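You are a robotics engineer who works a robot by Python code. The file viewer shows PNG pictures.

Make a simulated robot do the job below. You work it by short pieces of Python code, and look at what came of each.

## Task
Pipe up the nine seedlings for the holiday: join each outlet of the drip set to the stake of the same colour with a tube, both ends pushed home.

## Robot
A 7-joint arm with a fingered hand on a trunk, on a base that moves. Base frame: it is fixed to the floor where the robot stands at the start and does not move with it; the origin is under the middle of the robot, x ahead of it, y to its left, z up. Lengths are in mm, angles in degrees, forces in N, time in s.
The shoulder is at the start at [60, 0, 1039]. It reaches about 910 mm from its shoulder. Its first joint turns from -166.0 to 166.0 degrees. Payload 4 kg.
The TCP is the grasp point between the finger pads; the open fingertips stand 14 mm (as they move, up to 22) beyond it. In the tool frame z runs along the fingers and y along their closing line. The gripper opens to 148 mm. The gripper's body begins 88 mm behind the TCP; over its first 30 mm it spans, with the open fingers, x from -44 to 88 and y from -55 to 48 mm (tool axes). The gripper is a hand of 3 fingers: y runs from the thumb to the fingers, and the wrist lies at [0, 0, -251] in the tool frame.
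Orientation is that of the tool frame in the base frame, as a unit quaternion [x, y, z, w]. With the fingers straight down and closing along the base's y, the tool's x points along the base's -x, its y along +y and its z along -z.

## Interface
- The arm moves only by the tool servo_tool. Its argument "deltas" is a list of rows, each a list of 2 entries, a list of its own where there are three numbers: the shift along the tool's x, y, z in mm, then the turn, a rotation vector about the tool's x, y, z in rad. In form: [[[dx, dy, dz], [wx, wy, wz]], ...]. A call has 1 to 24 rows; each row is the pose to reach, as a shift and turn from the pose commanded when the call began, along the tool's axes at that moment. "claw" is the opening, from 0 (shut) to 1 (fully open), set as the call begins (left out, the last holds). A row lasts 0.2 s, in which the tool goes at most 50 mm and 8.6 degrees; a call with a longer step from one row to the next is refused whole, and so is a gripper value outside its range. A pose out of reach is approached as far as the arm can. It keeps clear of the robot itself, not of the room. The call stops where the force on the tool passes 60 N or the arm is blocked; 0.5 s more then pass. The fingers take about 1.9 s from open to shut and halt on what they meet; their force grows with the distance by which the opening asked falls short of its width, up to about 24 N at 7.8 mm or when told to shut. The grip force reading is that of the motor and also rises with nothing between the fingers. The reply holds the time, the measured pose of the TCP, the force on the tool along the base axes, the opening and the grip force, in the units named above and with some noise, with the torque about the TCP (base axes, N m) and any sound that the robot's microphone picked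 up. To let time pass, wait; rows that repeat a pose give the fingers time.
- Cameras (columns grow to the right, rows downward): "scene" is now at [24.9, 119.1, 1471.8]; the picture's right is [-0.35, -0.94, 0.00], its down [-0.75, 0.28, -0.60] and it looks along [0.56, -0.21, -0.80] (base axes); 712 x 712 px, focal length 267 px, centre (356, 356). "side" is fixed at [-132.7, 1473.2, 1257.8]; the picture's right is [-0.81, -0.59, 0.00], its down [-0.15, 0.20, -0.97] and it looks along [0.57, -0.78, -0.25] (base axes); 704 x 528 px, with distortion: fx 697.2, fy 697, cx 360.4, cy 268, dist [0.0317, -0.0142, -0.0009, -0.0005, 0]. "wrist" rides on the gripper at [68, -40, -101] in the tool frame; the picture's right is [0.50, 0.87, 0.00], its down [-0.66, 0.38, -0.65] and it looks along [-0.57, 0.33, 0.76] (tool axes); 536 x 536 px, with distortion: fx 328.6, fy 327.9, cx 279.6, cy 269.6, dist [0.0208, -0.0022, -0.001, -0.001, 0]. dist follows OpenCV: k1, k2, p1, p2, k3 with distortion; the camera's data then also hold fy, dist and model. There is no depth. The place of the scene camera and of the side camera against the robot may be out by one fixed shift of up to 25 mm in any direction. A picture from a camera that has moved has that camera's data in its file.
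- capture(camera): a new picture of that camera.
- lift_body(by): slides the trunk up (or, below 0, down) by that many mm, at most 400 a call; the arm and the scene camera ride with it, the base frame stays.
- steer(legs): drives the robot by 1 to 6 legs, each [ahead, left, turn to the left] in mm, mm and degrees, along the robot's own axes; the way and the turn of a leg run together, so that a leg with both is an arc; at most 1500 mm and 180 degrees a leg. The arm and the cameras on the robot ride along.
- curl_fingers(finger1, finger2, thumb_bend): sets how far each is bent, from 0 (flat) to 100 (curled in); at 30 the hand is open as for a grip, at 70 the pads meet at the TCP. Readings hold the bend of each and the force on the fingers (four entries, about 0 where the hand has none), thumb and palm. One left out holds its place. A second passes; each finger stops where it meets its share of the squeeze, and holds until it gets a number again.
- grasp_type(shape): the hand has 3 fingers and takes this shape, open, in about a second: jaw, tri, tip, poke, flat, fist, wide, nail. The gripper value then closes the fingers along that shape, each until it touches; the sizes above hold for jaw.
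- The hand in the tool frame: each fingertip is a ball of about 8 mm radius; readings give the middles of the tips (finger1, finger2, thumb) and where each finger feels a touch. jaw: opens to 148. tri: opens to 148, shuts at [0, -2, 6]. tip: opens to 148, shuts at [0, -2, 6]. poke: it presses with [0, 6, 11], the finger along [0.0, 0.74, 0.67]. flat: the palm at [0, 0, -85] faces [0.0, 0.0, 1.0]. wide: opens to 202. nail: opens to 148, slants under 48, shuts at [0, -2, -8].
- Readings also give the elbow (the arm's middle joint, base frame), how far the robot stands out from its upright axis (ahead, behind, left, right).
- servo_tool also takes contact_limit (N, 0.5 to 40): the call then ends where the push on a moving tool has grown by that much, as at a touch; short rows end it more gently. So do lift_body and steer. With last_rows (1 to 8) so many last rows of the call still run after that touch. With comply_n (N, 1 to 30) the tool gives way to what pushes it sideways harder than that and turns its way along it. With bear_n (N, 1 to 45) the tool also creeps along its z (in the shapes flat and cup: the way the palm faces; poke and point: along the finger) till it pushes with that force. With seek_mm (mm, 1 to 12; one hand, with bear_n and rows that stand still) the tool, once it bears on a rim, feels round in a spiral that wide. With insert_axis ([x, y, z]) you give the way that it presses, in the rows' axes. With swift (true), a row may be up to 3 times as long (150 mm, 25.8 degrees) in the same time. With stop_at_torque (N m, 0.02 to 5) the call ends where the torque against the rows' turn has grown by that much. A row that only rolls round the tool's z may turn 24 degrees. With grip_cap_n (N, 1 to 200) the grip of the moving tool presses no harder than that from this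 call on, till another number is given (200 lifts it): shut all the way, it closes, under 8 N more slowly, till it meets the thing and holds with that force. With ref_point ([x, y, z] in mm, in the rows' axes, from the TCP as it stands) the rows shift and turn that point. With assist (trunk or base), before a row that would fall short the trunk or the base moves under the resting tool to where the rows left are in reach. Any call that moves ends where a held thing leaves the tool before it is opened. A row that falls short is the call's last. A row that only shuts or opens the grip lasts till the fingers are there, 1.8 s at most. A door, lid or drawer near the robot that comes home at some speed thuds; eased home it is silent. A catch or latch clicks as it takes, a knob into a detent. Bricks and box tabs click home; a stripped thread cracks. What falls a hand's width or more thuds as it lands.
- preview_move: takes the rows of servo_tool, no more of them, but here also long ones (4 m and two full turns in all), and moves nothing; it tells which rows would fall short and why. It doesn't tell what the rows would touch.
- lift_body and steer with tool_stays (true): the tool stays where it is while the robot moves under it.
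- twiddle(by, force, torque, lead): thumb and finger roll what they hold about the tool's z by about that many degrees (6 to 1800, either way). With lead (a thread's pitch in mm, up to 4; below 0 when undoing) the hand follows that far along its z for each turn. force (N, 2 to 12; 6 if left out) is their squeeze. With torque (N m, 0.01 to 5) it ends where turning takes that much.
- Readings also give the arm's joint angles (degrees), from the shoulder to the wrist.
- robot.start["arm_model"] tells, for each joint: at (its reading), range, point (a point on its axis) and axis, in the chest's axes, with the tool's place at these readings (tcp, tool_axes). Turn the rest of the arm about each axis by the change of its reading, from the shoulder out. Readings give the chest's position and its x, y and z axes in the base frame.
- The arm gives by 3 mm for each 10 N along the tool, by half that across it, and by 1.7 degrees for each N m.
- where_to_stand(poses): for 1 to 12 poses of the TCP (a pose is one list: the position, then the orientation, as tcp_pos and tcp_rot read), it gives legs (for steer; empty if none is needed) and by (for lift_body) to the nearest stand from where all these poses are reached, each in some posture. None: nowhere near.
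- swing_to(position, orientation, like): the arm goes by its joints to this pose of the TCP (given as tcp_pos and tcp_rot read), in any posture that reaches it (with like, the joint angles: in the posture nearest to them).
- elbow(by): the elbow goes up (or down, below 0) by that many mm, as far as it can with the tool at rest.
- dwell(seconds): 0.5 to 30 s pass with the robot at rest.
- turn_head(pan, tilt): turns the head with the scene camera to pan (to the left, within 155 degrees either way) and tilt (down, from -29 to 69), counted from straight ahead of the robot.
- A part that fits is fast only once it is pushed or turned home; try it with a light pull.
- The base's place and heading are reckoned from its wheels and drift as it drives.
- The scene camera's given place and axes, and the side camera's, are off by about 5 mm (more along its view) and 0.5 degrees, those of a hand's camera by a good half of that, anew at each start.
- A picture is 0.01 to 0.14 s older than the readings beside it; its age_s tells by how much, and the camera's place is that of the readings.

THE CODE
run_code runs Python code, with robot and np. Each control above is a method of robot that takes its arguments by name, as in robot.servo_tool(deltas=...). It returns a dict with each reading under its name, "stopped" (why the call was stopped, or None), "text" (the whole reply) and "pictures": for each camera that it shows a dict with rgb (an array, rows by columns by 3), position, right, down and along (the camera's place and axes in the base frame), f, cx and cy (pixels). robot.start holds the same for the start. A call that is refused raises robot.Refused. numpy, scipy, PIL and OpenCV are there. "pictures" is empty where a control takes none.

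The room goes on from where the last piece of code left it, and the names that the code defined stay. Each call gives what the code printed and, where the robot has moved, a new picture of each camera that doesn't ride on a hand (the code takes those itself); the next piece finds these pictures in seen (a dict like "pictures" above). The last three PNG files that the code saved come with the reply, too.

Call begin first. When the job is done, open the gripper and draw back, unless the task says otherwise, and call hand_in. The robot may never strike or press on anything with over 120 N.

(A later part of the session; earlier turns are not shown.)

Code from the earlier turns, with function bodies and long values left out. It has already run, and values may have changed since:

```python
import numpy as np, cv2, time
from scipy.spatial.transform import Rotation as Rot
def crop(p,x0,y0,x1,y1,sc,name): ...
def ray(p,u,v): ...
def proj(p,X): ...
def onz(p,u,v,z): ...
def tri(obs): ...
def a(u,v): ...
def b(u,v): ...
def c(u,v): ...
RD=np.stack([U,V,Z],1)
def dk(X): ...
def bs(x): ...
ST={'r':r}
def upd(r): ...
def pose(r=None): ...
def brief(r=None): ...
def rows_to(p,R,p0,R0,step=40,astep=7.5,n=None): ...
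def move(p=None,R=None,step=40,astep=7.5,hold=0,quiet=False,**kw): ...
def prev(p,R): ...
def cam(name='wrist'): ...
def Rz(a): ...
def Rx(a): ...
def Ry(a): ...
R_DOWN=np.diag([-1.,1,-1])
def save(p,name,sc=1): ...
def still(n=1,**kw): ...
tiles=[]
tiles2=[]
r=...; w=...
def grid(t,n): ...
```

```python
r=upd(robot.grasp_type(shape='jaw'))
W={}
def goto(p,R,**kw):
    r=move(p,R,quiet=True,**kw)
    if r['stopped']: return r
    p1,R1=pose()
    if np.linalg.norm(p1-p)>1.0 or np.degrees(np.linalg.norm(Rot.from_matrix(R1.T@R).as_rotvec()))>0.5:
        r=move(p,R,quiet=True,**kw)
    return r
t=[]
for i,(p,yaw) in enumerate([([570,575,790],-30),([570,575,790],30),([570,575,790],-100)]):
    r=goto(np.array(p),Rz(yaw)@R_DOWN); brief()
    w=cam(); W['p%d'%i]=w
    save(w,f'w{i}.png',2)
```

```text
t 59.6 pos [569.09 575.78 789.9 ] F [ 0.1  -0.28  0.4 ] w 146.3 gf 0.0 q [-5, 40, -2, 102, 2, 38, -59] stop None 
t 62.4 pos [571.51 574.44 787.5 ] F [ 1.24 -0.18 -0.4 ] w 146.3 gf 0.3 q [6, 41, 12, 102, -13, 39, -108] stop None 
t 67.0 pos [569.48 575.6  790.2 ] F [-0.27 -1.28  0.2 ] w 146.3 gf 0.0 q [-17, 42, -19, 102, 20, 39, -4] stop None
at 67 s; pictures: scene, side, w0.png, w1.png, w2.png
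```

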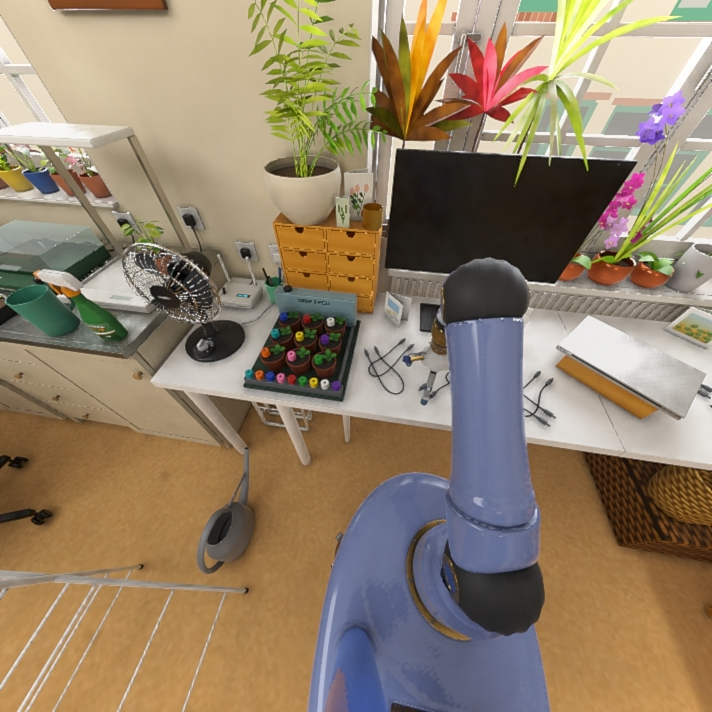

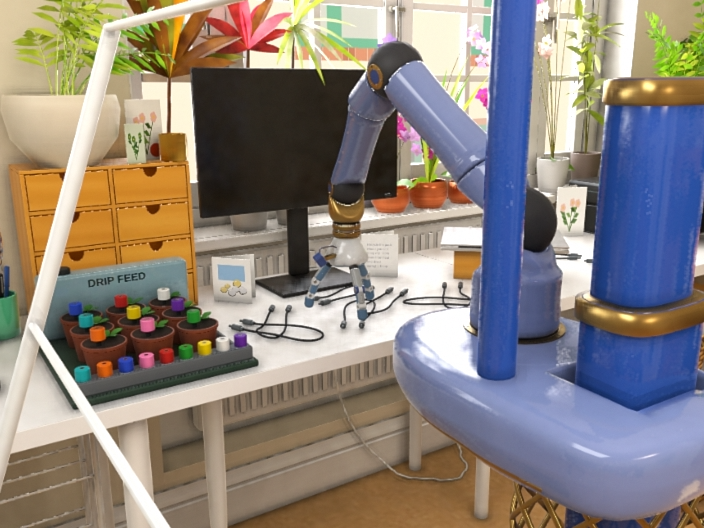

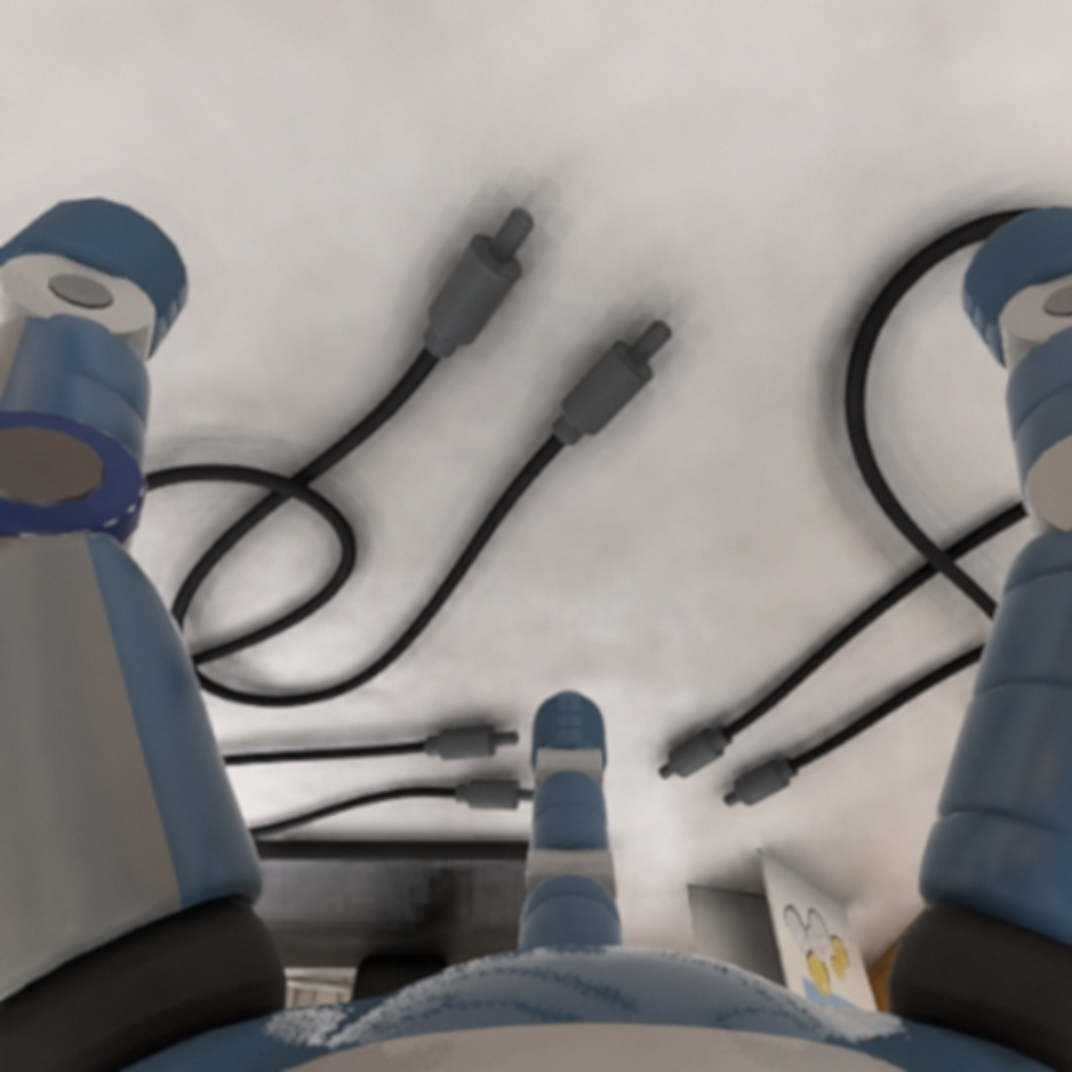

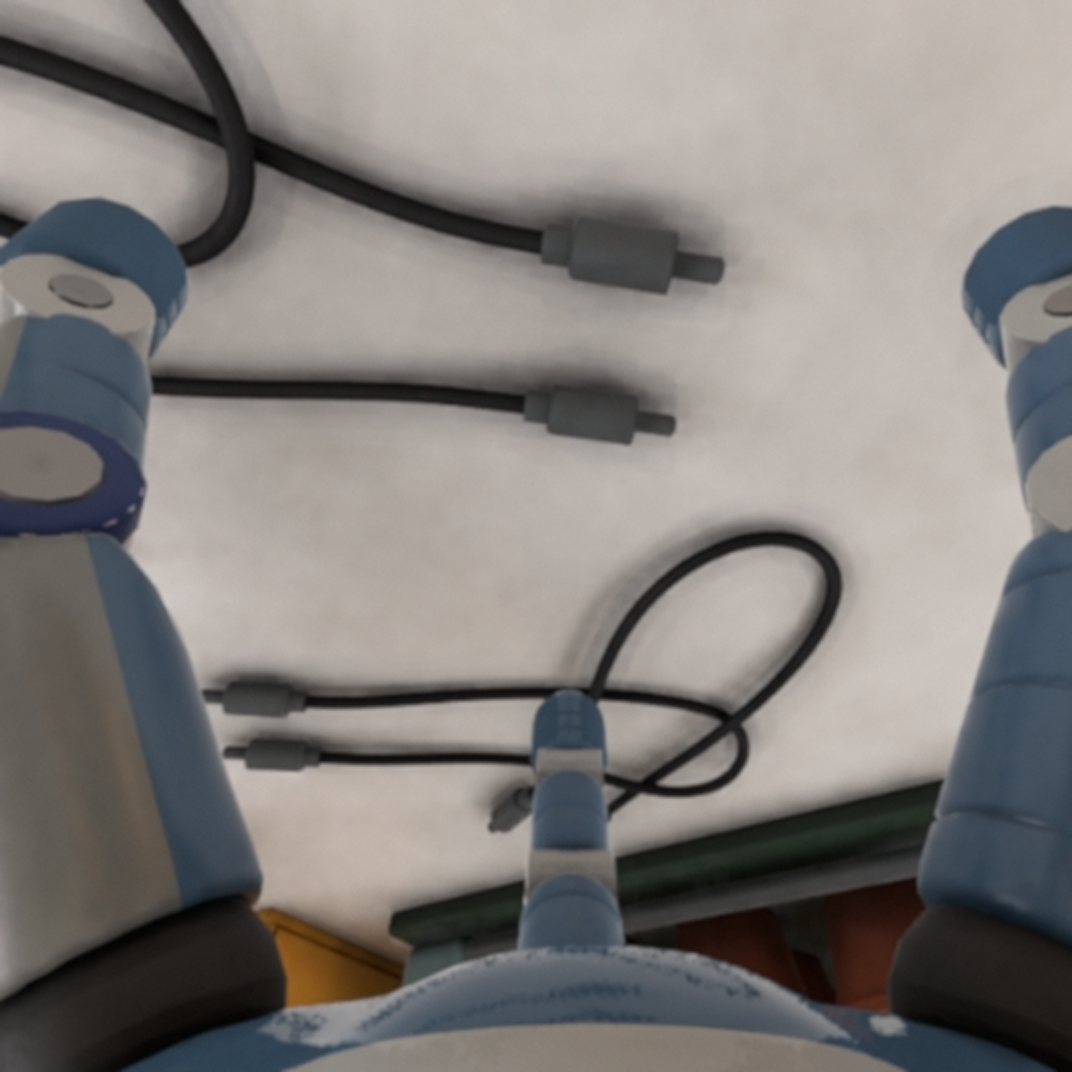

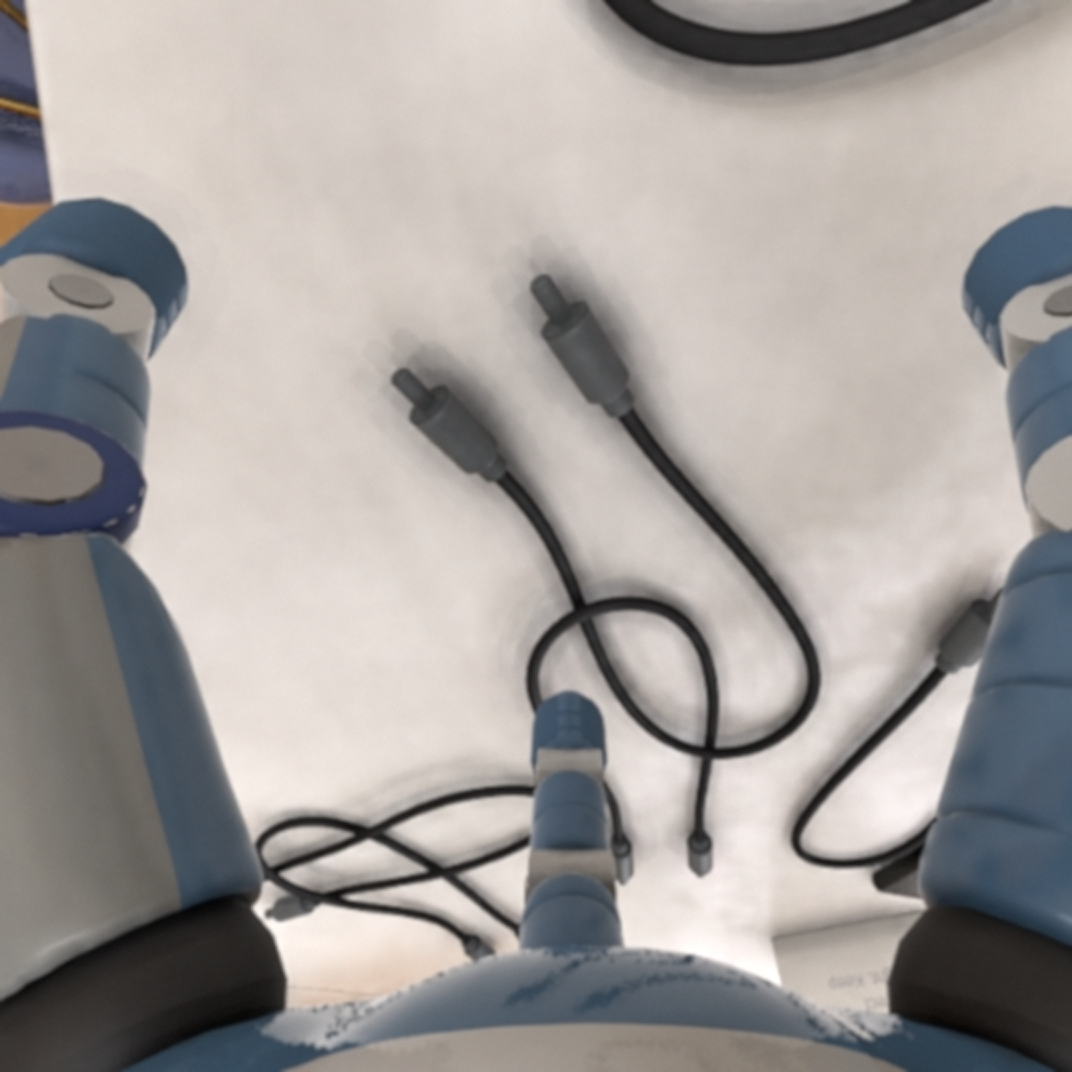

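```python
def T(*obs,sc=2): return tri([(W[k],(u-(sc-1)/2)/sc,(v-(sc-1)/2)/sc) for k,u,v in obs])
At=T(('p0',523,215),('p1',723,269),('p2',399,375)); Ab=T(('p0',436,350),('p1',543,243),('p2',500,474))
Bt=T(('p0',663,327),('p1',675,424),('p2',540,281)); Bb=T(('p0',563,438),('p1',525,405),('p2',623,412))
print(At,Ab,np.linalg.norm(At[0]-Ab[0]));print(Bt,Bb,np.linalg.norm(Bt[0]-Bb[0]))
w=W['p1']; z=At[0][2]
for u,v in [(543,243),(572,247),(674,263),(723,269)]: print(onz(w,u/2,v/2,z))
print(np.linalg.norm(w['position']-At[0]))
save(grid([cv2.resize(x,None,fx=6,fy=6,interpolation=cv2.INTER_CUBIC) for x in [W['p1']['rgb'][85:165,260:370],W['p0']['rgb'][100:180,185:295],W['p2']['rgb'][130:210,235:345],W['p2']['rgb'][170:250,170:280]]],2),'a.png')
```

```text
(array([528.19, 565.34, 743.86]), [0.5, 2.7, 2.4]) (array([559.92, 542.59, 739.1 ]), [0.6, 3.1, 2.5]) 39.3315434227651
(array([553.12, 597.4 , 741.03]), [0.7, 3.0, 2.4]) (array([583.89, 573.58, 740.74]), [0.8, 3.1, 2.5]) 38.915762483632
[555.97 541.22 743.86]
[551.13 544.97 743.86]
[533.98 558.82 743.86]
[525.44 565.31 743.86]
157.00843483254909
at 67 s; pictures: a.png
```

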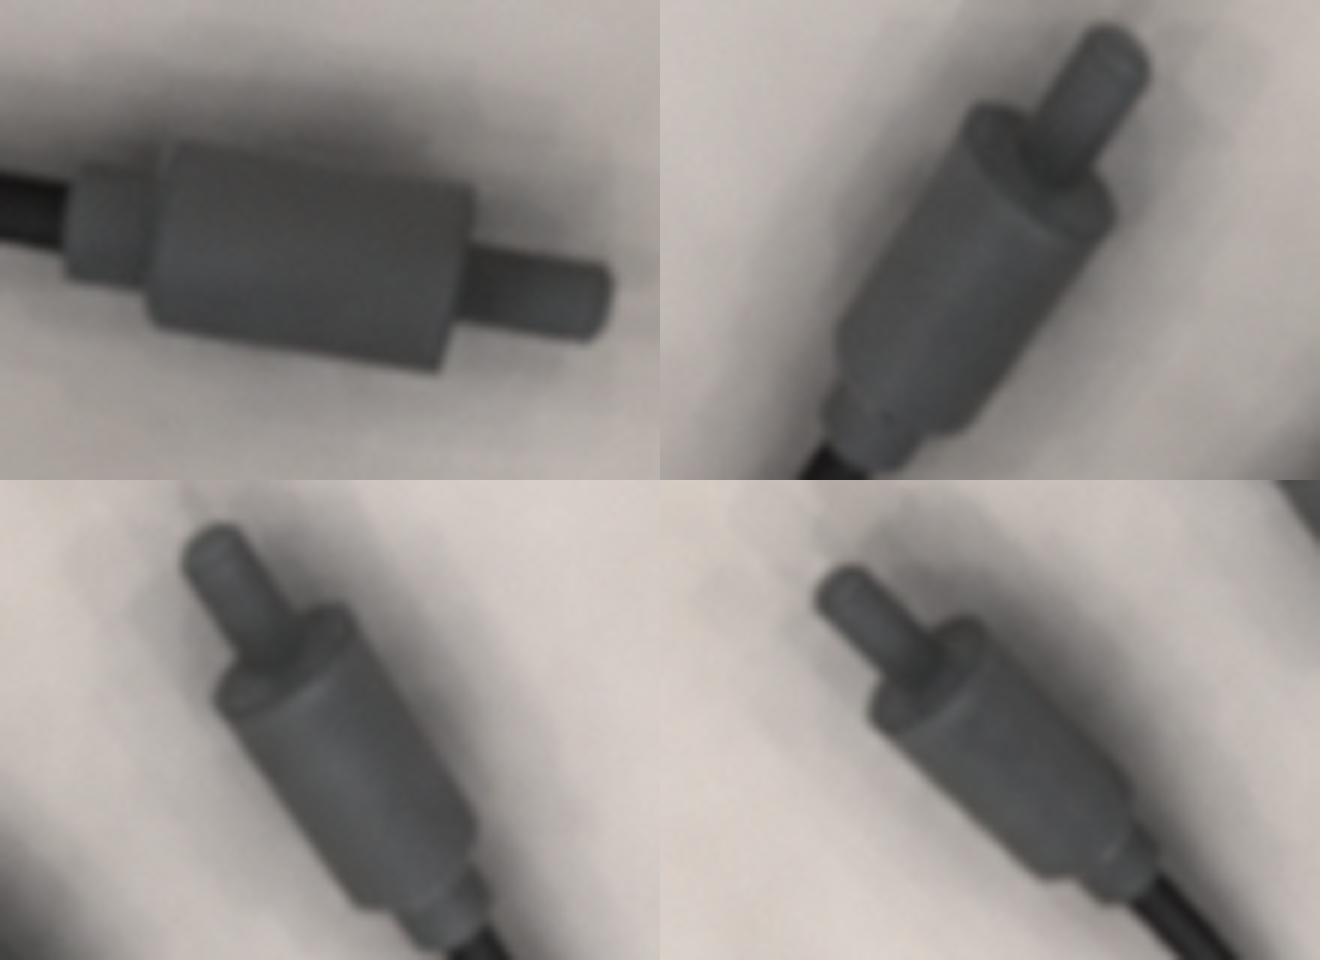

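```python
r=goto(np.array([520,620,980.]),Rz(-30)@R_DOWN)
r=upd(robot.steer(legs=[[70,200,0]]))
print(r['robot x, y, heading'],dk([*r['robot x, y, heading'][:2],0]),r['stopped']); brief()
r=goto(np.array([500,980,960.]),Rz(-30)@R_DOWN); brief()
W['s0']=cam(); save(W['s0'],'w.png',2)
```

```text
[365.6, 667.3, -21.0] [110.07 752.89   0.  ] None
t 72.1 pos [593.73 817.64 980.8 ] F [ 0.26 -0.12  0.3 ] w 146.3 gf 0.1 q [-15, 16, -7, 102, 2, 62, -54] stop None 
t 74.3 pos [500.18 979.69 960.8 ] F [-0.71 -0.37  0.2 ] w 146.3 gf 0.0 q [-33, 13, 2, 110, 0, 56, -25] stop None
at 74 s; pictures: scene, side, w.png
```

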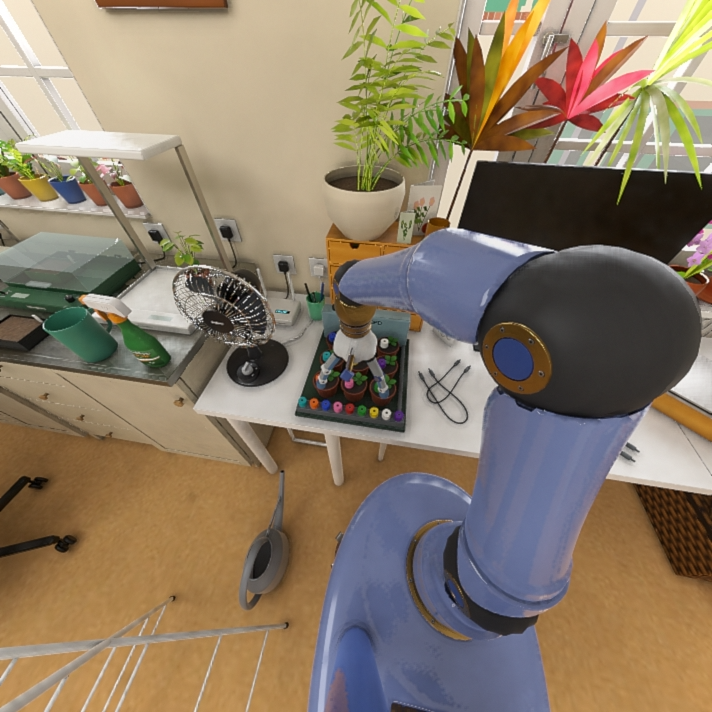

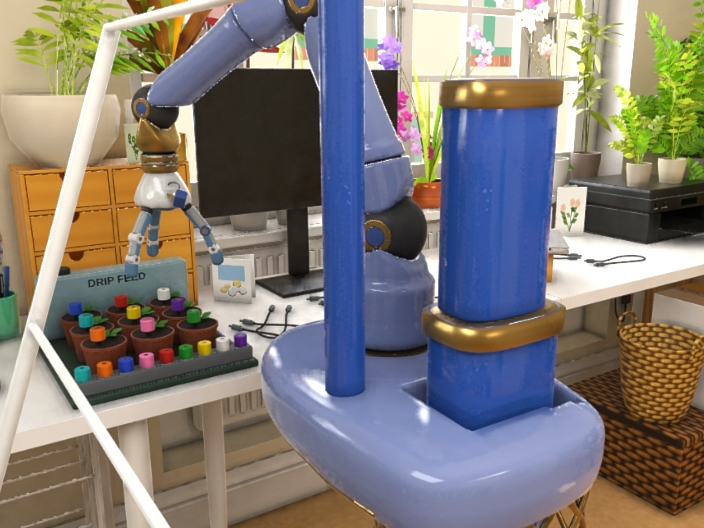

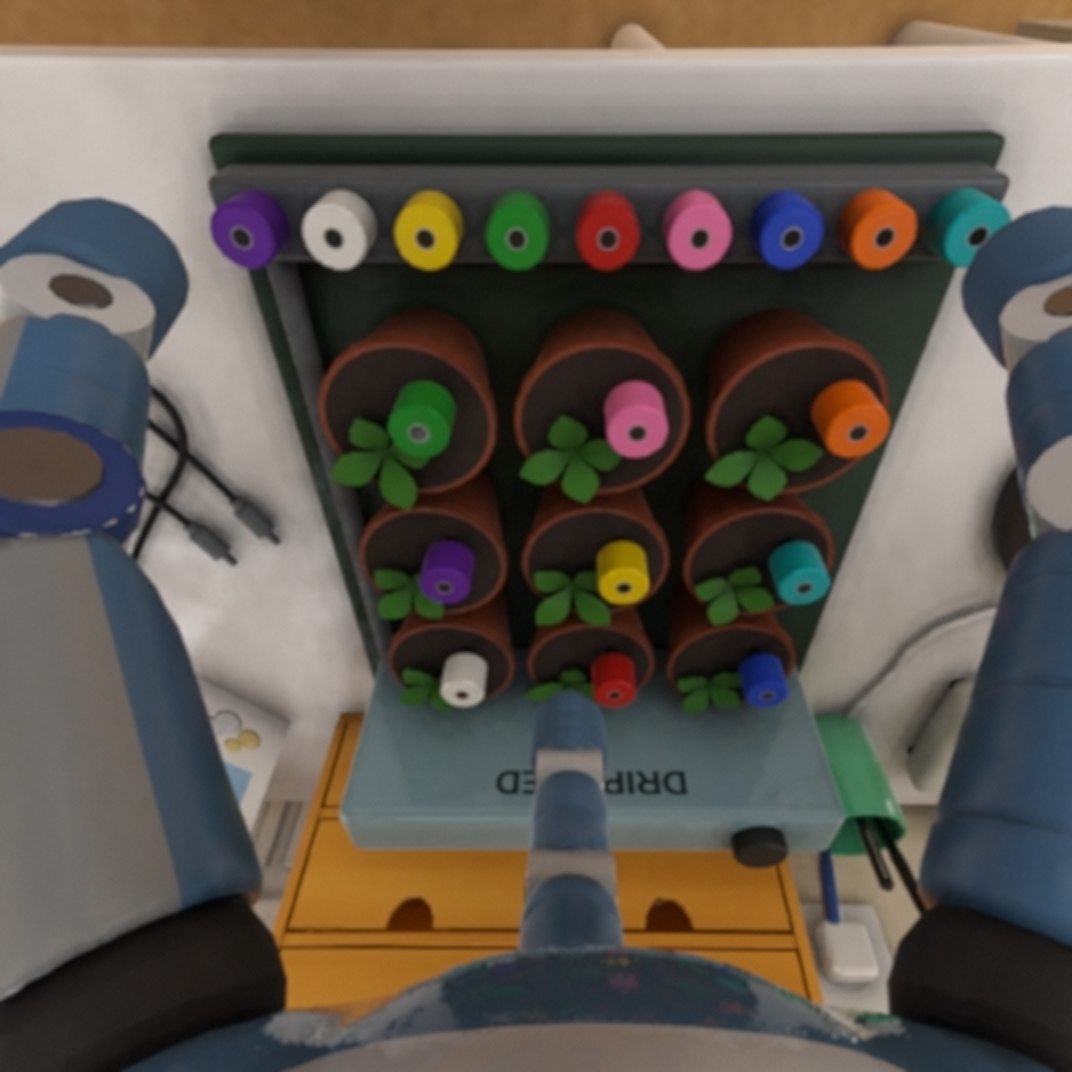

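```python
def tilt_R(az,t,yaw):
    # tool z tilted by t deg from straight down, palm leaning toward azimuth az ; yaw about vertical first
    ax=np.array([-np.sin(np.radians(az)),np.cos(np.radians(az)),0])
    return Rot.from_rotvec(ax*np.radians(t)).as_matrix()@Rz(yaw)@R_DOWN
views=[([520,900,900],tilt_R(0,0,-30)),([520,1070,900],tilt_R(0,0,-30)),([560,960,910],tilt_R(0,0,30)),([560,940,910],tilt_R(0,0,70)),([570,1020,910],tilt_R(0,0,-90)),([560,1030,910],tilt_R(-90,25,-120)),([600,1000,915],tilt_R(180,20,-30)),([640,1000,920],tilt_R(0,15,-30)),([520,980,900],tilt_R(-90,30,0))]
t=[]
for i,(p,R) in enumerate(views):
    r=goto(np.array(p,float),R); brief()
    if r['stopped']: break
    robot.dwell(seconds=0.5)
    W['s%d'%(i+1)]=cam(); t.append(W['s%d'%(i+1)]['rgb'])
save(grid(t,3),'a.png')
```

```text
t 75.8 pos [519.51 900.46 897.9 ] F [-0.35  0.08 -0.6 ] w 146.3 gf 0.1 q [-24, 16, -1, 119, 0, 45, -37] stop None 
t 78.2 pos [ 521.57 1071.93  902.5 ] F [-0.42  0.27  0.3 ] w 146.3 gf 0.0 q [-40, 29, 4, 98, -2, 54, -16] stop None 
t 82.5 pos [560.33 960.24 911.3 ] F [-0.23  0.34  0.6 ] w 146.3 gf 0.1 q [-18, 24, 13, 104, -7, 52, -86] stop None 
t 84.6 pos [559.25 940.21 910.2 ] F [-0.25 -0.2   0.  ] w 146.3 gf 0.0 q [-9, 24, 22, 107, -11, 52, -125] stop None 
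t 90.8 pos [ 570.55 1019.41  908.6 ] F [-0.15 -0.16  0.3 ] w 146.3 gf 0.1 q [-43, 30, -11, 95, 6, 56, 29] stop None 
t 93.8 pos [ 559.   1029.52  910.3 ] F [ 0.27  0.42 -0.8 ] w 146.3 gf 0.1 q [-28, 23, -4, 110, 38, 43, 26] stop None 
t 97.9 pos [599.67 999.62 915.3 ] F [-0.4   0.49  0.7 ] w 146.3 gf 0.1 q [-43, 22, -8, 110, -16, 33, -12] stop None 
t 100.4 pos [640.9  999.49 920.4 ] F [ 0.05  1.3  -0.4 ] w 146.3 gf 0.1 q [-24, 48, 2, 61, 4, 84, -35] stop None 
t 103.3 pos [520.31 980.35 898.9 ] F [0.25 0.2  0.  ] w 146.3 gf 0.1 q [7, 20, 28, 124, 36, 35, -102] stop None
at 104 s; pictures: scene, side, a.png
```

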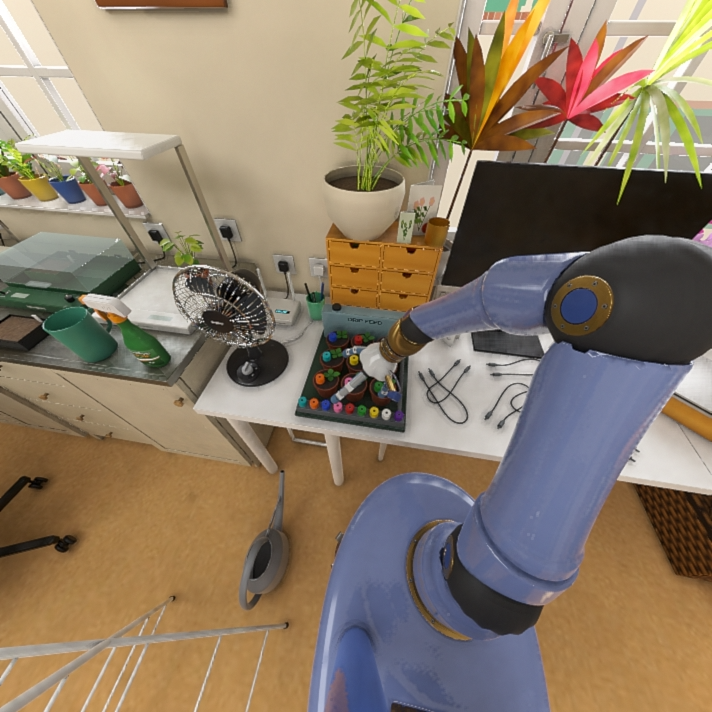

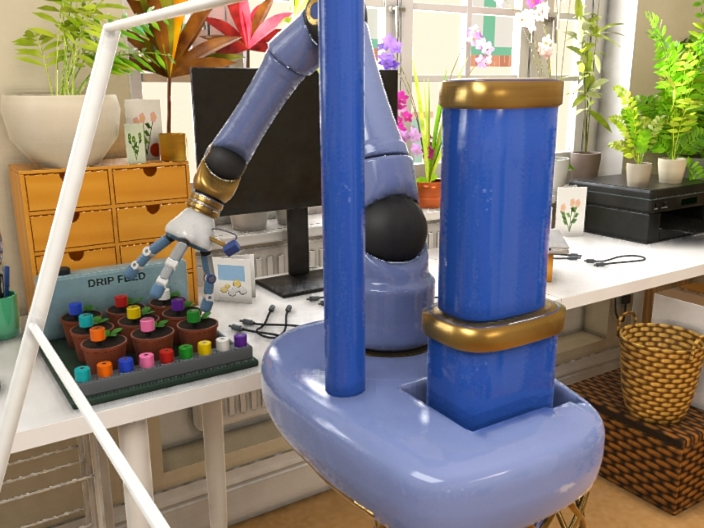

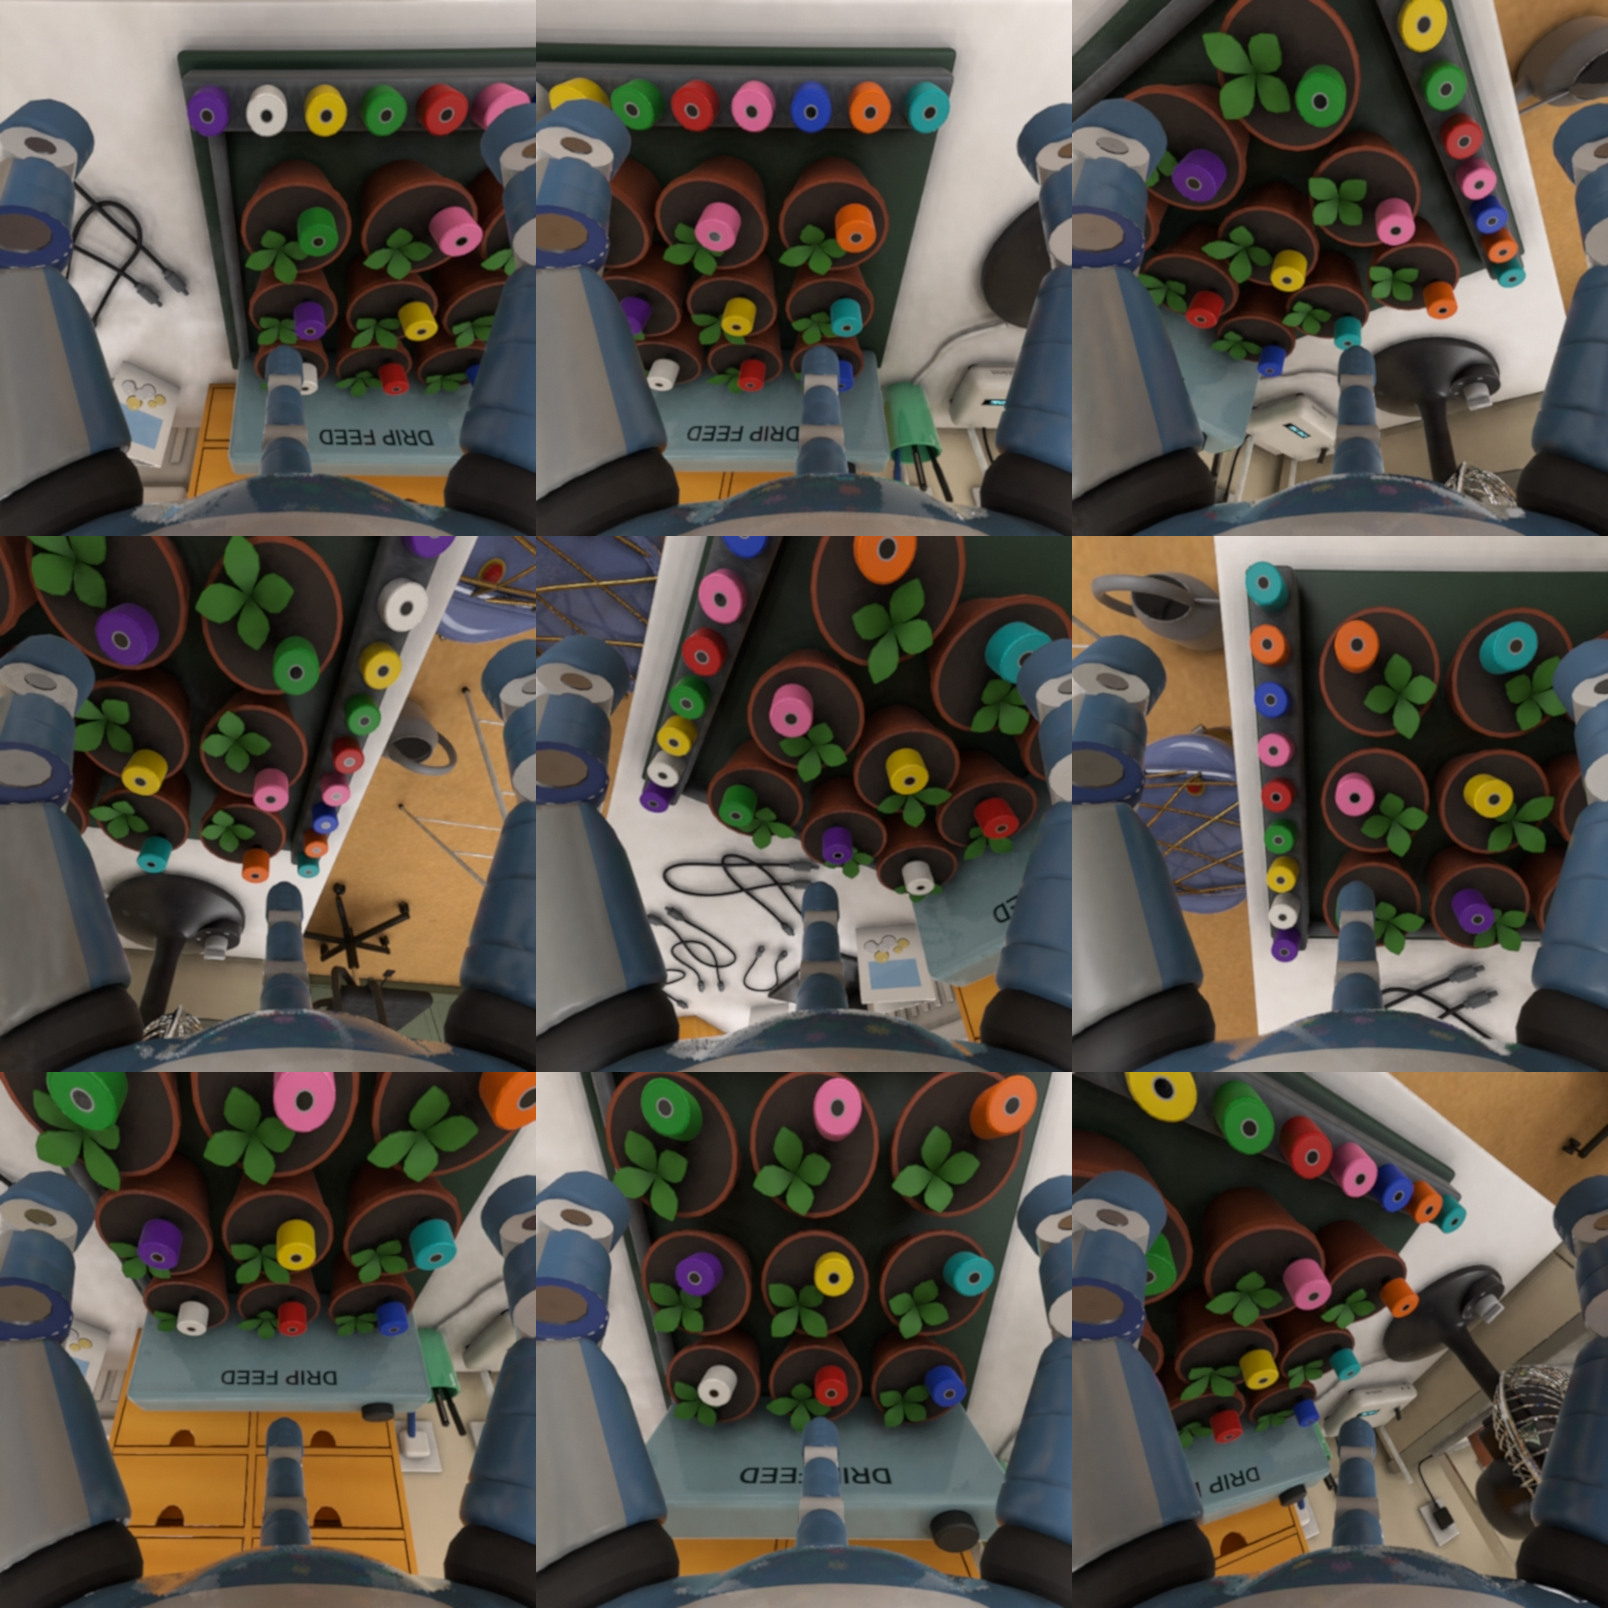

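```python
r=goto(np.array([500,940,980.]),Rz(-30)@R_DOWN)
from scipy.optimize import least_squares
OUT=['teal','orange','blue','pink','red','green','yellow','white','purple']
px0={'o_purple':(241,237),'o_white':(333,238),'o_yellow':(425,238),'o_green':(517,238),'o_red':(608,238),'o_pink':(700,238),'o_blue':(792,237),'o_orange':(885,237),'o_teal':(978,236),
's_green':(418,432),'s_pink':(637,432),'s_orange':(858,432),'s_purple':(444,587),'s_yellow':(623,587),'s_teal':(804,587),'s_white':(462,694),'s_red':(614,694),'s_blue':(767,695)}
zo=tri([(W['s0'],978/2,236/2),(W['s2'],393,113),(W['s6'],191,46)]); zs=tri([(W['s0'],858/2,432/2),(W['s2'],320,236),(W['s6'],285,108)]); print(zo,zs)
SK={k:onz(W['s0'],u/2,v/2,zo[0][2] if k[0]=='o' else zs[0][2]) for k,(u,v) in px0.items()}
def rect(p,c,half=16,res=0.25,ax=(np.array([1.,0,0]),np.array([0,1.,0]))):
    g=np.arange(-half,half+1e-6,res); A,B=np.meshgrid(g,g)
    X=c+A[...,None]*ax[0]+B[...,None]*ax[1]
    uv=proj(p,X.reshape(-1,3)).reshape(len(g),len(g),2).astype(np.float32)
    return cv2.remap(p['rgb'],uv[...,0],uv[...,1],cv2.INTER_CUBIC,borderValue=(0,0,0)),g
def findhole(p,c,col=None,sr=7):
    im,g=rect(p,c,half=sr+10); lab=cv2.cvtColor(im,cv2.COLOR_RGB2LAB).astype(np.float32)
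    if col=='white': f=lab[...,0]
    else:
        hue=dict(teal=(-30,-10),orange=(40,55),blue=(30,-60),pink=(45,-5),red=(55,35),green=(-40,35),yellow=(0,70),purple=(45,-50))[col]
        h=np.array(hue,float);h/=np.linalg.norm(h); f=(lab[...,1]-128)*h[0]+(lab[...,2]-128)*h[1]
    k=np.arange(-9,9.01,0.25);A,B=np.meshgrid(k,k);rr=np.hypot(A,B)
    r0=3.3 if col=='white' else 4.3
    tpl=(1/(1+np.exp(-(rr-r0)/0.5))).astype(np.float32); m=(rr<8.5).astype(np.float32)
    t=(tpl-(tpl*m).sum()/m.sum())*m; t/=np.linalg.norm(t)
    num=cv2.filter2D(f,-1,t); m1=cv2.filter2D(f,-1,m); m2=cv2.filter2D(f*f,-1,m)
    sc=num/np.sqrt(np.maximum(m2-m1*m1/m.sum(),1)+m.sum()*9)
    G1,G2=np.meshgrid(g,g); sc[np.hypot(G1,G2)>sr]=-1
    j,i=np.unravel_index(np.argmax(sc),sc.shape)
    def sub(a,b,c_): 
        d=a-2*b+c_; return 0 if abs(d)<1e-9 or min(a,c_)<0 else 0.5*(a-c_)/d
    X=c+np.array([g[i]+0.25*sub(sc[j,i-1],sc[j,i],sc[j,i+1]),g[j]+0.25*sub(sc[j-1,i],sc[j,i],sc[j+1,i]),0])
    return proj(p,X),float(sc[j,i]),X
OBS=[]
for i in range(10):
    p=W['s%d'%i]; row=[]
    for k,c_ in SK.items():
        uv=proj(p,c_)
        if not(12<uv[0]<524 and 12<uv[1]<470) or (c_-p['position'])@p['along']<30: continue
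        uv,sc,X=findhole(p,c_,k[2:],sr=9)
        row.append(round(sc,2))
        if sc>0.8: OBS.append(('s%d'%i,k,uv))
    print(i,row)
print(len(OBS))
```

```text
(array([ 500.2 , 1138.91,  789.25]), [2.0, 0.8, 2.6]) (array([ 560.53, 1095.79,  833.16]), [1.9, 1.0, 2.4])
0 [0.97, 1.0, 0.97, 0.98, 0.98, 0.95, 0.98, 0.98, 0.61, 0.97, 0.95, 0.98, 0.95, 0.95, 0.88, 0.98, 0.89, 0.9]
1 [0.98, 0.99, 0.98, 0.98, 0.98, 0.38, 0.98, 0.96, 0.96, 0.96, 0.79, 0.88, 0.11]
2 [0.34, 0.98, 0.99, 0.97, 0.98, 0.99, 0.95, 0.14, 0.97, 0.99, 0.33, 0.96, 0.91, 0.98, 0.91, 0.41]
3 [0.98, 0.98, 0.98, 0.95, 0.97, 0.97, 0.89, 0.98, 0.96, 0.96, 0.98, 0.97, 0.64, 0.27, 0.96, 0.91]
4 [0.99, 0.98, 0.97, 0.97, 0.95, 0.96, 0.95, 0.83, 0.98, 0.95, 0.94, 0.98, 0.97, 0.88, 0.03]
5 [0.95, 0.99, 0.97, 0.98, 0.98, 0.96, 0.97, 0.96, 0.96, 0.97, 0.54, 0.98, 0.96]
6 [0.97, 0.99, 0.97, 0.97, 0.98, 0.96, 0.98, 0.98, 0.94, 0.39, 0.96, 0.99, 0.98, 0.98, 0.95]
7 [0.98, 0.97, 0.97, 0.98, 0.93, 0.98, 0.92, 0.92]
8 [0.99, 0.97, 0.98, 0.99, 0.98, 0.94, 0.99, 0.98, 0.97]
9 [0.69, 0.98, 0.98, 0.96, 0.97, 0.97, 0.87, 0.38, 0.96, 0.95, 0.29, 0.95, 0.72, 0.12, 0.81, 0.6]
120
at 106 s; pictures: scene, side
```

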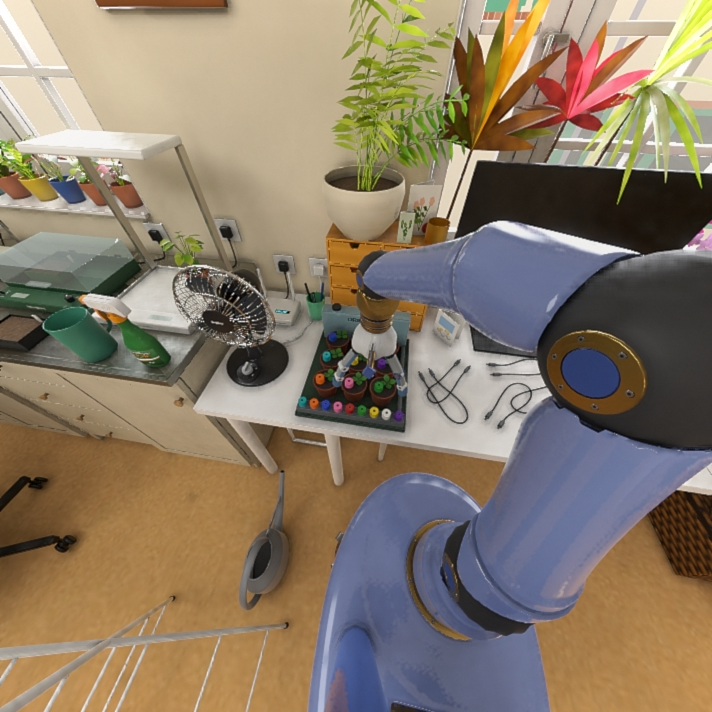

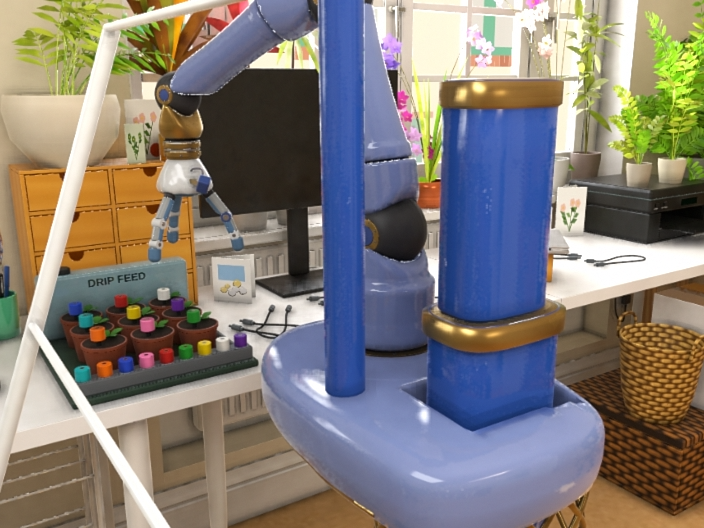

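```python
keys=list(SK)
def corr(p,x):
    q=dict(p); Rc=np.stack([p['right'],p['down'],p['along']],1)
    q['position']=p['position']+Rc@x[:3]; R2=Rc@Rot.from_rotvec(x[3:6]).as_matrix()
    q['right'],q['down'],q['along']=R2.T
    if len(x)>6: q['f']=p['f']*(1+x[6]); q['fy']=p['fy']*(1+x[6])
    return q
O2=[o for o in OBS]
def res(x,n=6):
    Pn=x[n:].reshape(-1,3); cs={v:corr(W[v],x[:n]) for v in set(o[0] for o in O2)}
    return np.concatenate([proj(cs[v],Pn[keys.index(k)])-uv for v,k,uv in O2])
for n in (7,6):
    x0=np.concatenate([np.zeros(n),np.concatenate([SK[k] for k in keys])])
    so=least_squares(res,x0,loss='soft_l1',f_scale=0.5,args=(n,))
    e=res(so.x,n).reshape(-1,2); print(so.x[:3],np.degrees(so.x[3:6]),so.x[6:n]*100,'rms',np.sqrt((e**2).mean()))
CAL=so.x[:6]
for i,k in enumerate(keys): SK[k]=so.x[6:].reshape(-1,3)[i]; print(k,SK[k])
for i in range(10):
    m=[j for j,o in enumerate(O2) if o[0]=='s%d'%i]; print(i,e[m].mean(0),e[m].std(0))
for k in ['p0','p1','p2']: W[k+'c']=corr(W[k],CAL)
print(T(('p0c',523,215),('p1c',723,269),('p2c',399,375)),T(('p0c',436,350),('p1c',543,243),('p2c',500,474)))
print(T(('p0c',663,327),('p1c',675,424),('p2c',540,281)),T(('p0c',563,438),('p1c',525,405),('p2c',623,412)))
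for k in ['s0','s3','s6']:
    p=W[k];pt,Rt=p['tcp']; print((p['position']-pt)@Rt,p['right']@Rt,p['along']@Rt)
```

```text
[-2.73 -0.49 -0.36] [-0.32 -0.03 -0.35] [0.17] rms 0.5642890292005707
[-2.73 -0.45 -0.04] [-0.31 -0.03 -0.34] [] rms 0.5643802506020217
o_purple [499.51 853.49 794.64]
o_white [499.48 888.41 794.4 ]
o_yellow [499.4  923.31 794.47]
o_green [499.29 958.43 794.2 ]
o_red [499.13 993.43 794.22]
o_pink [ 499.03 1028.36  794.21]
o_blue [ 498.95 1063.73  793.89]
o_orange [ 498.83 1098.82  793.93]
o_teal [ 498.63 1133.81  793.77]
s_green [558.39 919.61 838.86]
s_pink [ 557.99 1005.58  838.61]
s_orange [ 557.64 1091.81  838.6 ]
s_purple [644.18 919.94 838.83]
s_yellow [ 643.97 1005.88  838.76]
s_teal [ 643.65 1092.01  838.77]
s_white [730.52 919.92 838.44]
s_red [ 730.1  1005.9   838.75]
s_blue [ 730.48 1092.51  838.25]
0 [0.35 0.11] [0.27 0.39]
1 [-0.7  -0.02] [0.24 0.15]
2 [-1.05  0.31] [0.21 0.22]
3 [0.27 0.28] [0.26 0.2 ]
4 [-0.07 -0.12] [0.3  0.18]
5 [ 0.61 -0.96] [0.3  0.54]
6 [-0.09  0.08] [0.12 0.39]
7 [-0.31 -0.06] [0.47 0.28]
8 [-0.44  0.27] [0.38 0.43]
9 [ 0.97 -0.39] [0.19 0.3 ]
(array([528.36, 563.22, 744.49]), [0.8, 0.2, 0.7]) (array([559.99, 540.59, 740.22]), [0.9, 0.4, 0.6])
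(array([553.13, 595.23, 741.45]), [0.9, 0.3, 0.7]) (array([583.84, 571.46, 741.48]), [0.8, 0.5, 0.4])
[  68.61  -41.13 -101.  ] [ 0.5   0.87 -0.  ] [-0.56  0.33  0.76]
[  68.92  -39.65 -100.54] [0.5  0.87 0.  ] [-0.57  0.32  0.76]
[  67.21  -39.64 -100.86] [ 0.5   0.87 -0.  ] [-0.57  0.33  0.76]
at 106 s; pictures: none, as the robot has not moved
```

```python
L=[robot.capture(camera='wrist') for i in range(10)]
pp=np.array([l['tcp_pos'] for l in L]);cp=np.array([l['pictures']['wrist']['position'] for l in L]);al=np.array([l['pictures']['wrist']['along'] for l in L]);qq=np.array([l['tcp_rot'] for l in L])
print(pp.std(0),cp.std(0),al.std(0)*57,qq.std(0)*115, qq[0], al[0].tolist())
print(np.corrcoef(pp[:,0],cp[:,0])[0,1],[l['time_s'] for l in L])
r=still(2,claw=0.3)
for f in [(58,58,45),(62,62,50),(65,65,60),(68,68,60),(70,70,55),(75,75,40),(60,60,70),(60,60,75),(60,60,80)]:
    r=upd(robot.curl_fingers(finger1=f[0],finger2=f[1],thumb_bend=f[2])); r=upd(robot.dwell(seconds=0.5))
    print(f,r['bend'],r['fingertips'],r['finger forces'],r['gripper_force'],r['gripper_width'])
print(r['text'])
```

```text
Traceback (most recent call last):
  File "code14", line 3, in <module>
    pp=np.array([l['tcp_pos'] for l in L]);cp=np.array([l['pictures']['wrist']['position'] for l in L]);al=np.array([l['pictures']['wrist']['along'] for l in L]);qq=np.array([l['tcp_rot'] for l in L])
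                 ~^^^^^^^^^^^
KeyError: 'tcp_pos'
at 106 s; pictures: none, as the robot has not moved
```

```python
print(L[0].keys(),L[0]['text'])
cp=np.array([l['pictures']['wrist']['position'] for l in L]);al=np.array([l['pictures']['wrist']['along'] for l in L])
print(cp.std(0),al.std(0)*57,al[0].tolist())
L=[robot.dwell(seconds=0.5) for i in range(8)]
pp=np.array([l['tcp_pos'] for l in L]);qq=np.array([l['tcp_rot'] for l in L]);jj=np.array([l['joint angles'] for l in L])
print(pp.std(0),qq.std(0)*115,jj.std(0),np.array([l['contact_force'] for l in L]).std(0))
r=still(2,claw=0.3)
for f in [(58,58,45),(62,62,50),(65,65,60),(68,68,60),(70,70,55),(75,75,40),(60,60,70),(60,60,75),(60,60,80)]:
    r=upd(robot.curl_fingers(finger1=f[0],finger2=f[1],thumb_bend=f[2])); r=upd(robot.dwell(seconds=0.5))
    print(f,r['bend'],r['fingertips'],r['finger forces'],r['gripper_force'],r['gripper_width'])
```

```text
dict_keys(['stopped', 'text', 'taken', 'pictures']) taken
[0. 0. 0.] [0. 0. 0.] [0.616, -0.2297, -0.7535]
[0.   0.   0.04] [0. 0. 0. 0.] [0. 0. 0. 0. 0. 0. 0.] [0.52 0.71 0.3 ]
(58, 58, 45) [57.0, 57.0, 45.0] [[28.1, 16.8, 5.4], [-27.9, 16.6, 5.9], [0.3, -54.4, 6.5]] [0.0, 0.0, 0.0, 0.0, 0.0, 0.1] 0.1 60.4
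(62, 62, 50) [62.0, 62.0, 50.0] [[19.6, 10.7, 6.7], [-20.3, 10.6, 5.5], [-0.4, -45.1, 6.0]] [0.0, 0.0, 0.0, 0.1, 0.0, 0.1] 0.1 45.0
(65, 65, 60) [65.0, 65.0, 61.0] [[14.2, 9.3, 5.3], [-15.3, 9.1, 6.4], [0.3, -26.5, 6.2]] [0.0, 0.0, 0.1, 0.0, 0.0, 0.0] 0.1 23.0
(68, 68, 60) [68.0, 68.0, 61.0] [[11.1, 6.5, 6.0], [-10.1, 6.6, 6.8], [0.3, -26.5, 6.2]] [0.0, 0.0, 0.1, 0.0, 0.0, 0.0] 0.0 18.8
(70, 70, 55) [70.0, 69.0, 55.0] [[7.3, 4.4, 5.2], [-7.7, 4.4, 5.7], [-0.2, -36.4, 6.1]] [0.0, 0.1, 0.1, 0.0, 0.1, 0.0] 0.0 26.2
(75, 75, 40) [72.0, 72.0, 42.0] [[6.2, 0.9, 3.1], [-6.0, 1.4, 3.8], [0.3, -62.2, 5.9]] [0.0, 0.0, 0.0, 0.0, 0.0, 0.0] 0.0 48.9
(60, 60, 70) [60.0, 60.0, 70.0] [[22.9, 13.2, 5.3], [-22.9, 12.5, 5.9], [-0.1, -7.3, 5.6]] [0.1, 0.0, 0.0, 0.1, 0.0, 0.1] 0.0 16.1
(60, 60, 75) [60.0, 60.0, 75.0] [[22.9, 13.2, 5.3], [-22.9, 12.5, 5.9], [0.1, 1.1, 0.9]] [0.1, 0.1, 0.0, 0.0, 0.1, 0.0] 0.0 11.8
(60, 60, 80) [60.0, 60.0, 84.0] [[22.9, 13.2, 5.3], [-22.9, 12.5, 5.9], [-0.6, 10.3, -12.1]] [0.0, 0.1, 0.0, 0.0, 0.0, 0.0] 0.0 14.2
at 126 s; pictures: scene, side
```

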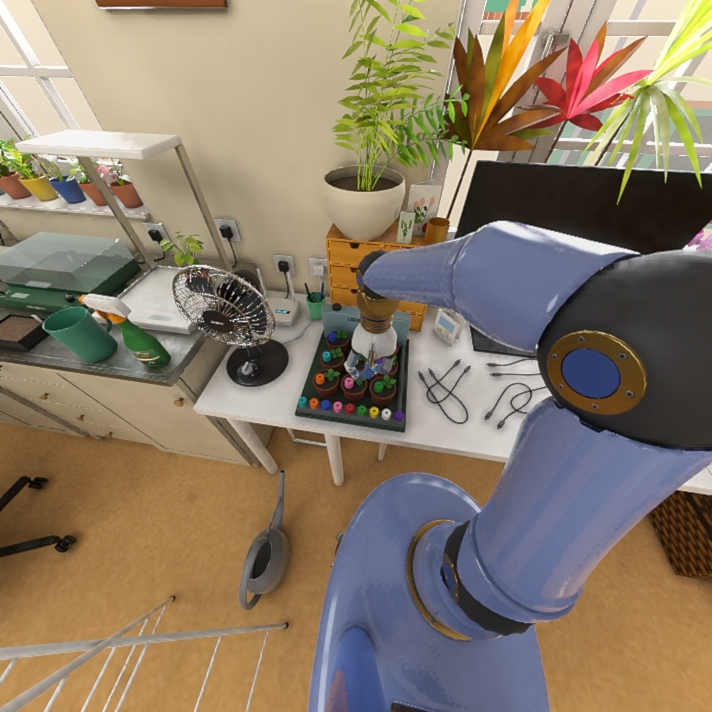

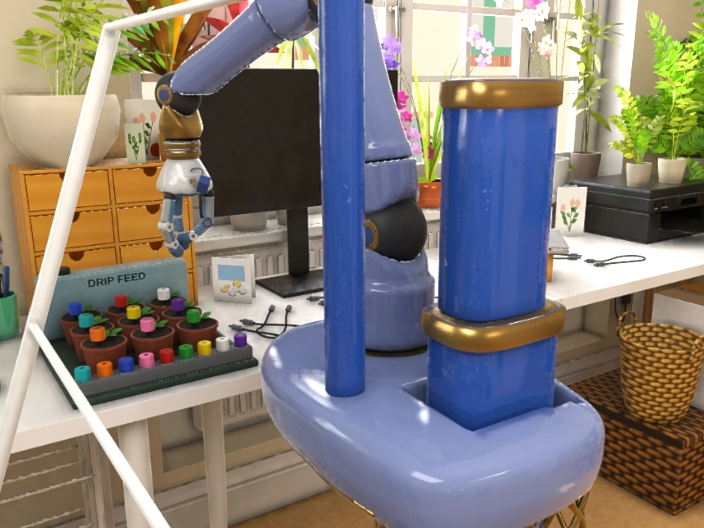

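```python
def wc(settle=True):
    if settle: upd(robot.dwell(seconds=0.5))
    return corr(cam('wrist'),CAL)
ZD=734.5
def topview(p,u0,u1,v0,v1,z=741.5,res=0.5,gridstep=50):
    us=np.arange(u1,u0,-res); vs=np.arange(v1,v0,-res); Vv,Uu=np.meshgrid(vs,us)
    X=np.stack([Uu,Vv,np.full_like(Uu,z)],-1).reshape(-1,3)
    uv=proj(p,X); uv[(X-p['position'])@p['along']<20]=-100
    uv=uv.reshape(len(us),len(vs),2).astype(np.float32)
    im=cv2.remap(p['rgb'],uv[...,0],uv[...,1],cv2.INTER_CUBIC,borderValue=(0,0,60)).copy()
    if gridstep:
        for u in range(int(np.ceil(u0/gridstep)*gridstep),int(u1),gridstep):
            y=int(round((u1-u)/res)); cv2.putText(im,str(u),(2,y+4),0,0.45,(255,0,0),1)
            for v in range(int(np.ceil(v0/gridstep)*gridstep),int(v1),gridstep):
                x=int(round((v1-v)/res)); cv2.drawMarker(im,(x,y),(255,0,0),cv2.MARKER_CROSS,7,1)
        for v in range(int(np.ceil(v0/gridstep)*gridstep),int(v1),gridstep):
            cv2.putText(im,str(v),(int((v1-v)/res)-14,14),0,0.45,(255,0,0),1)
    return im
r=still(2,claw=1.0)
r=goto(np.array([600,690,930.]),tilt_R(0,20,-30)); brief(); W['t1']=wc()
r=goto(np.array([600,420,960.]),tilt_R(0,20,-30)); brief(); W['t2']=wc()
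save(topview(W['t1'],450,850,500,880),'a.png');save(topview(W['t2'],450,900,130,650),'b.png')
```

```text
t 130.4 pos [600.23 690.   929.9 ] F [-0.47 -0.17  1.2 ] w 147.2 gf 0.0 q [9, 35, 4, 85, -4, 80, -64] stop None 
t 133.3 pos [599.29 419.4  958.3 ] F [-0.8   0.13 -0.3 ] w 147.1 gf 0.0 q [32, 52, -2, 48, -10, 96, -93] stop None
at 134 s; pictures: scene, side, a.png, b.png
```

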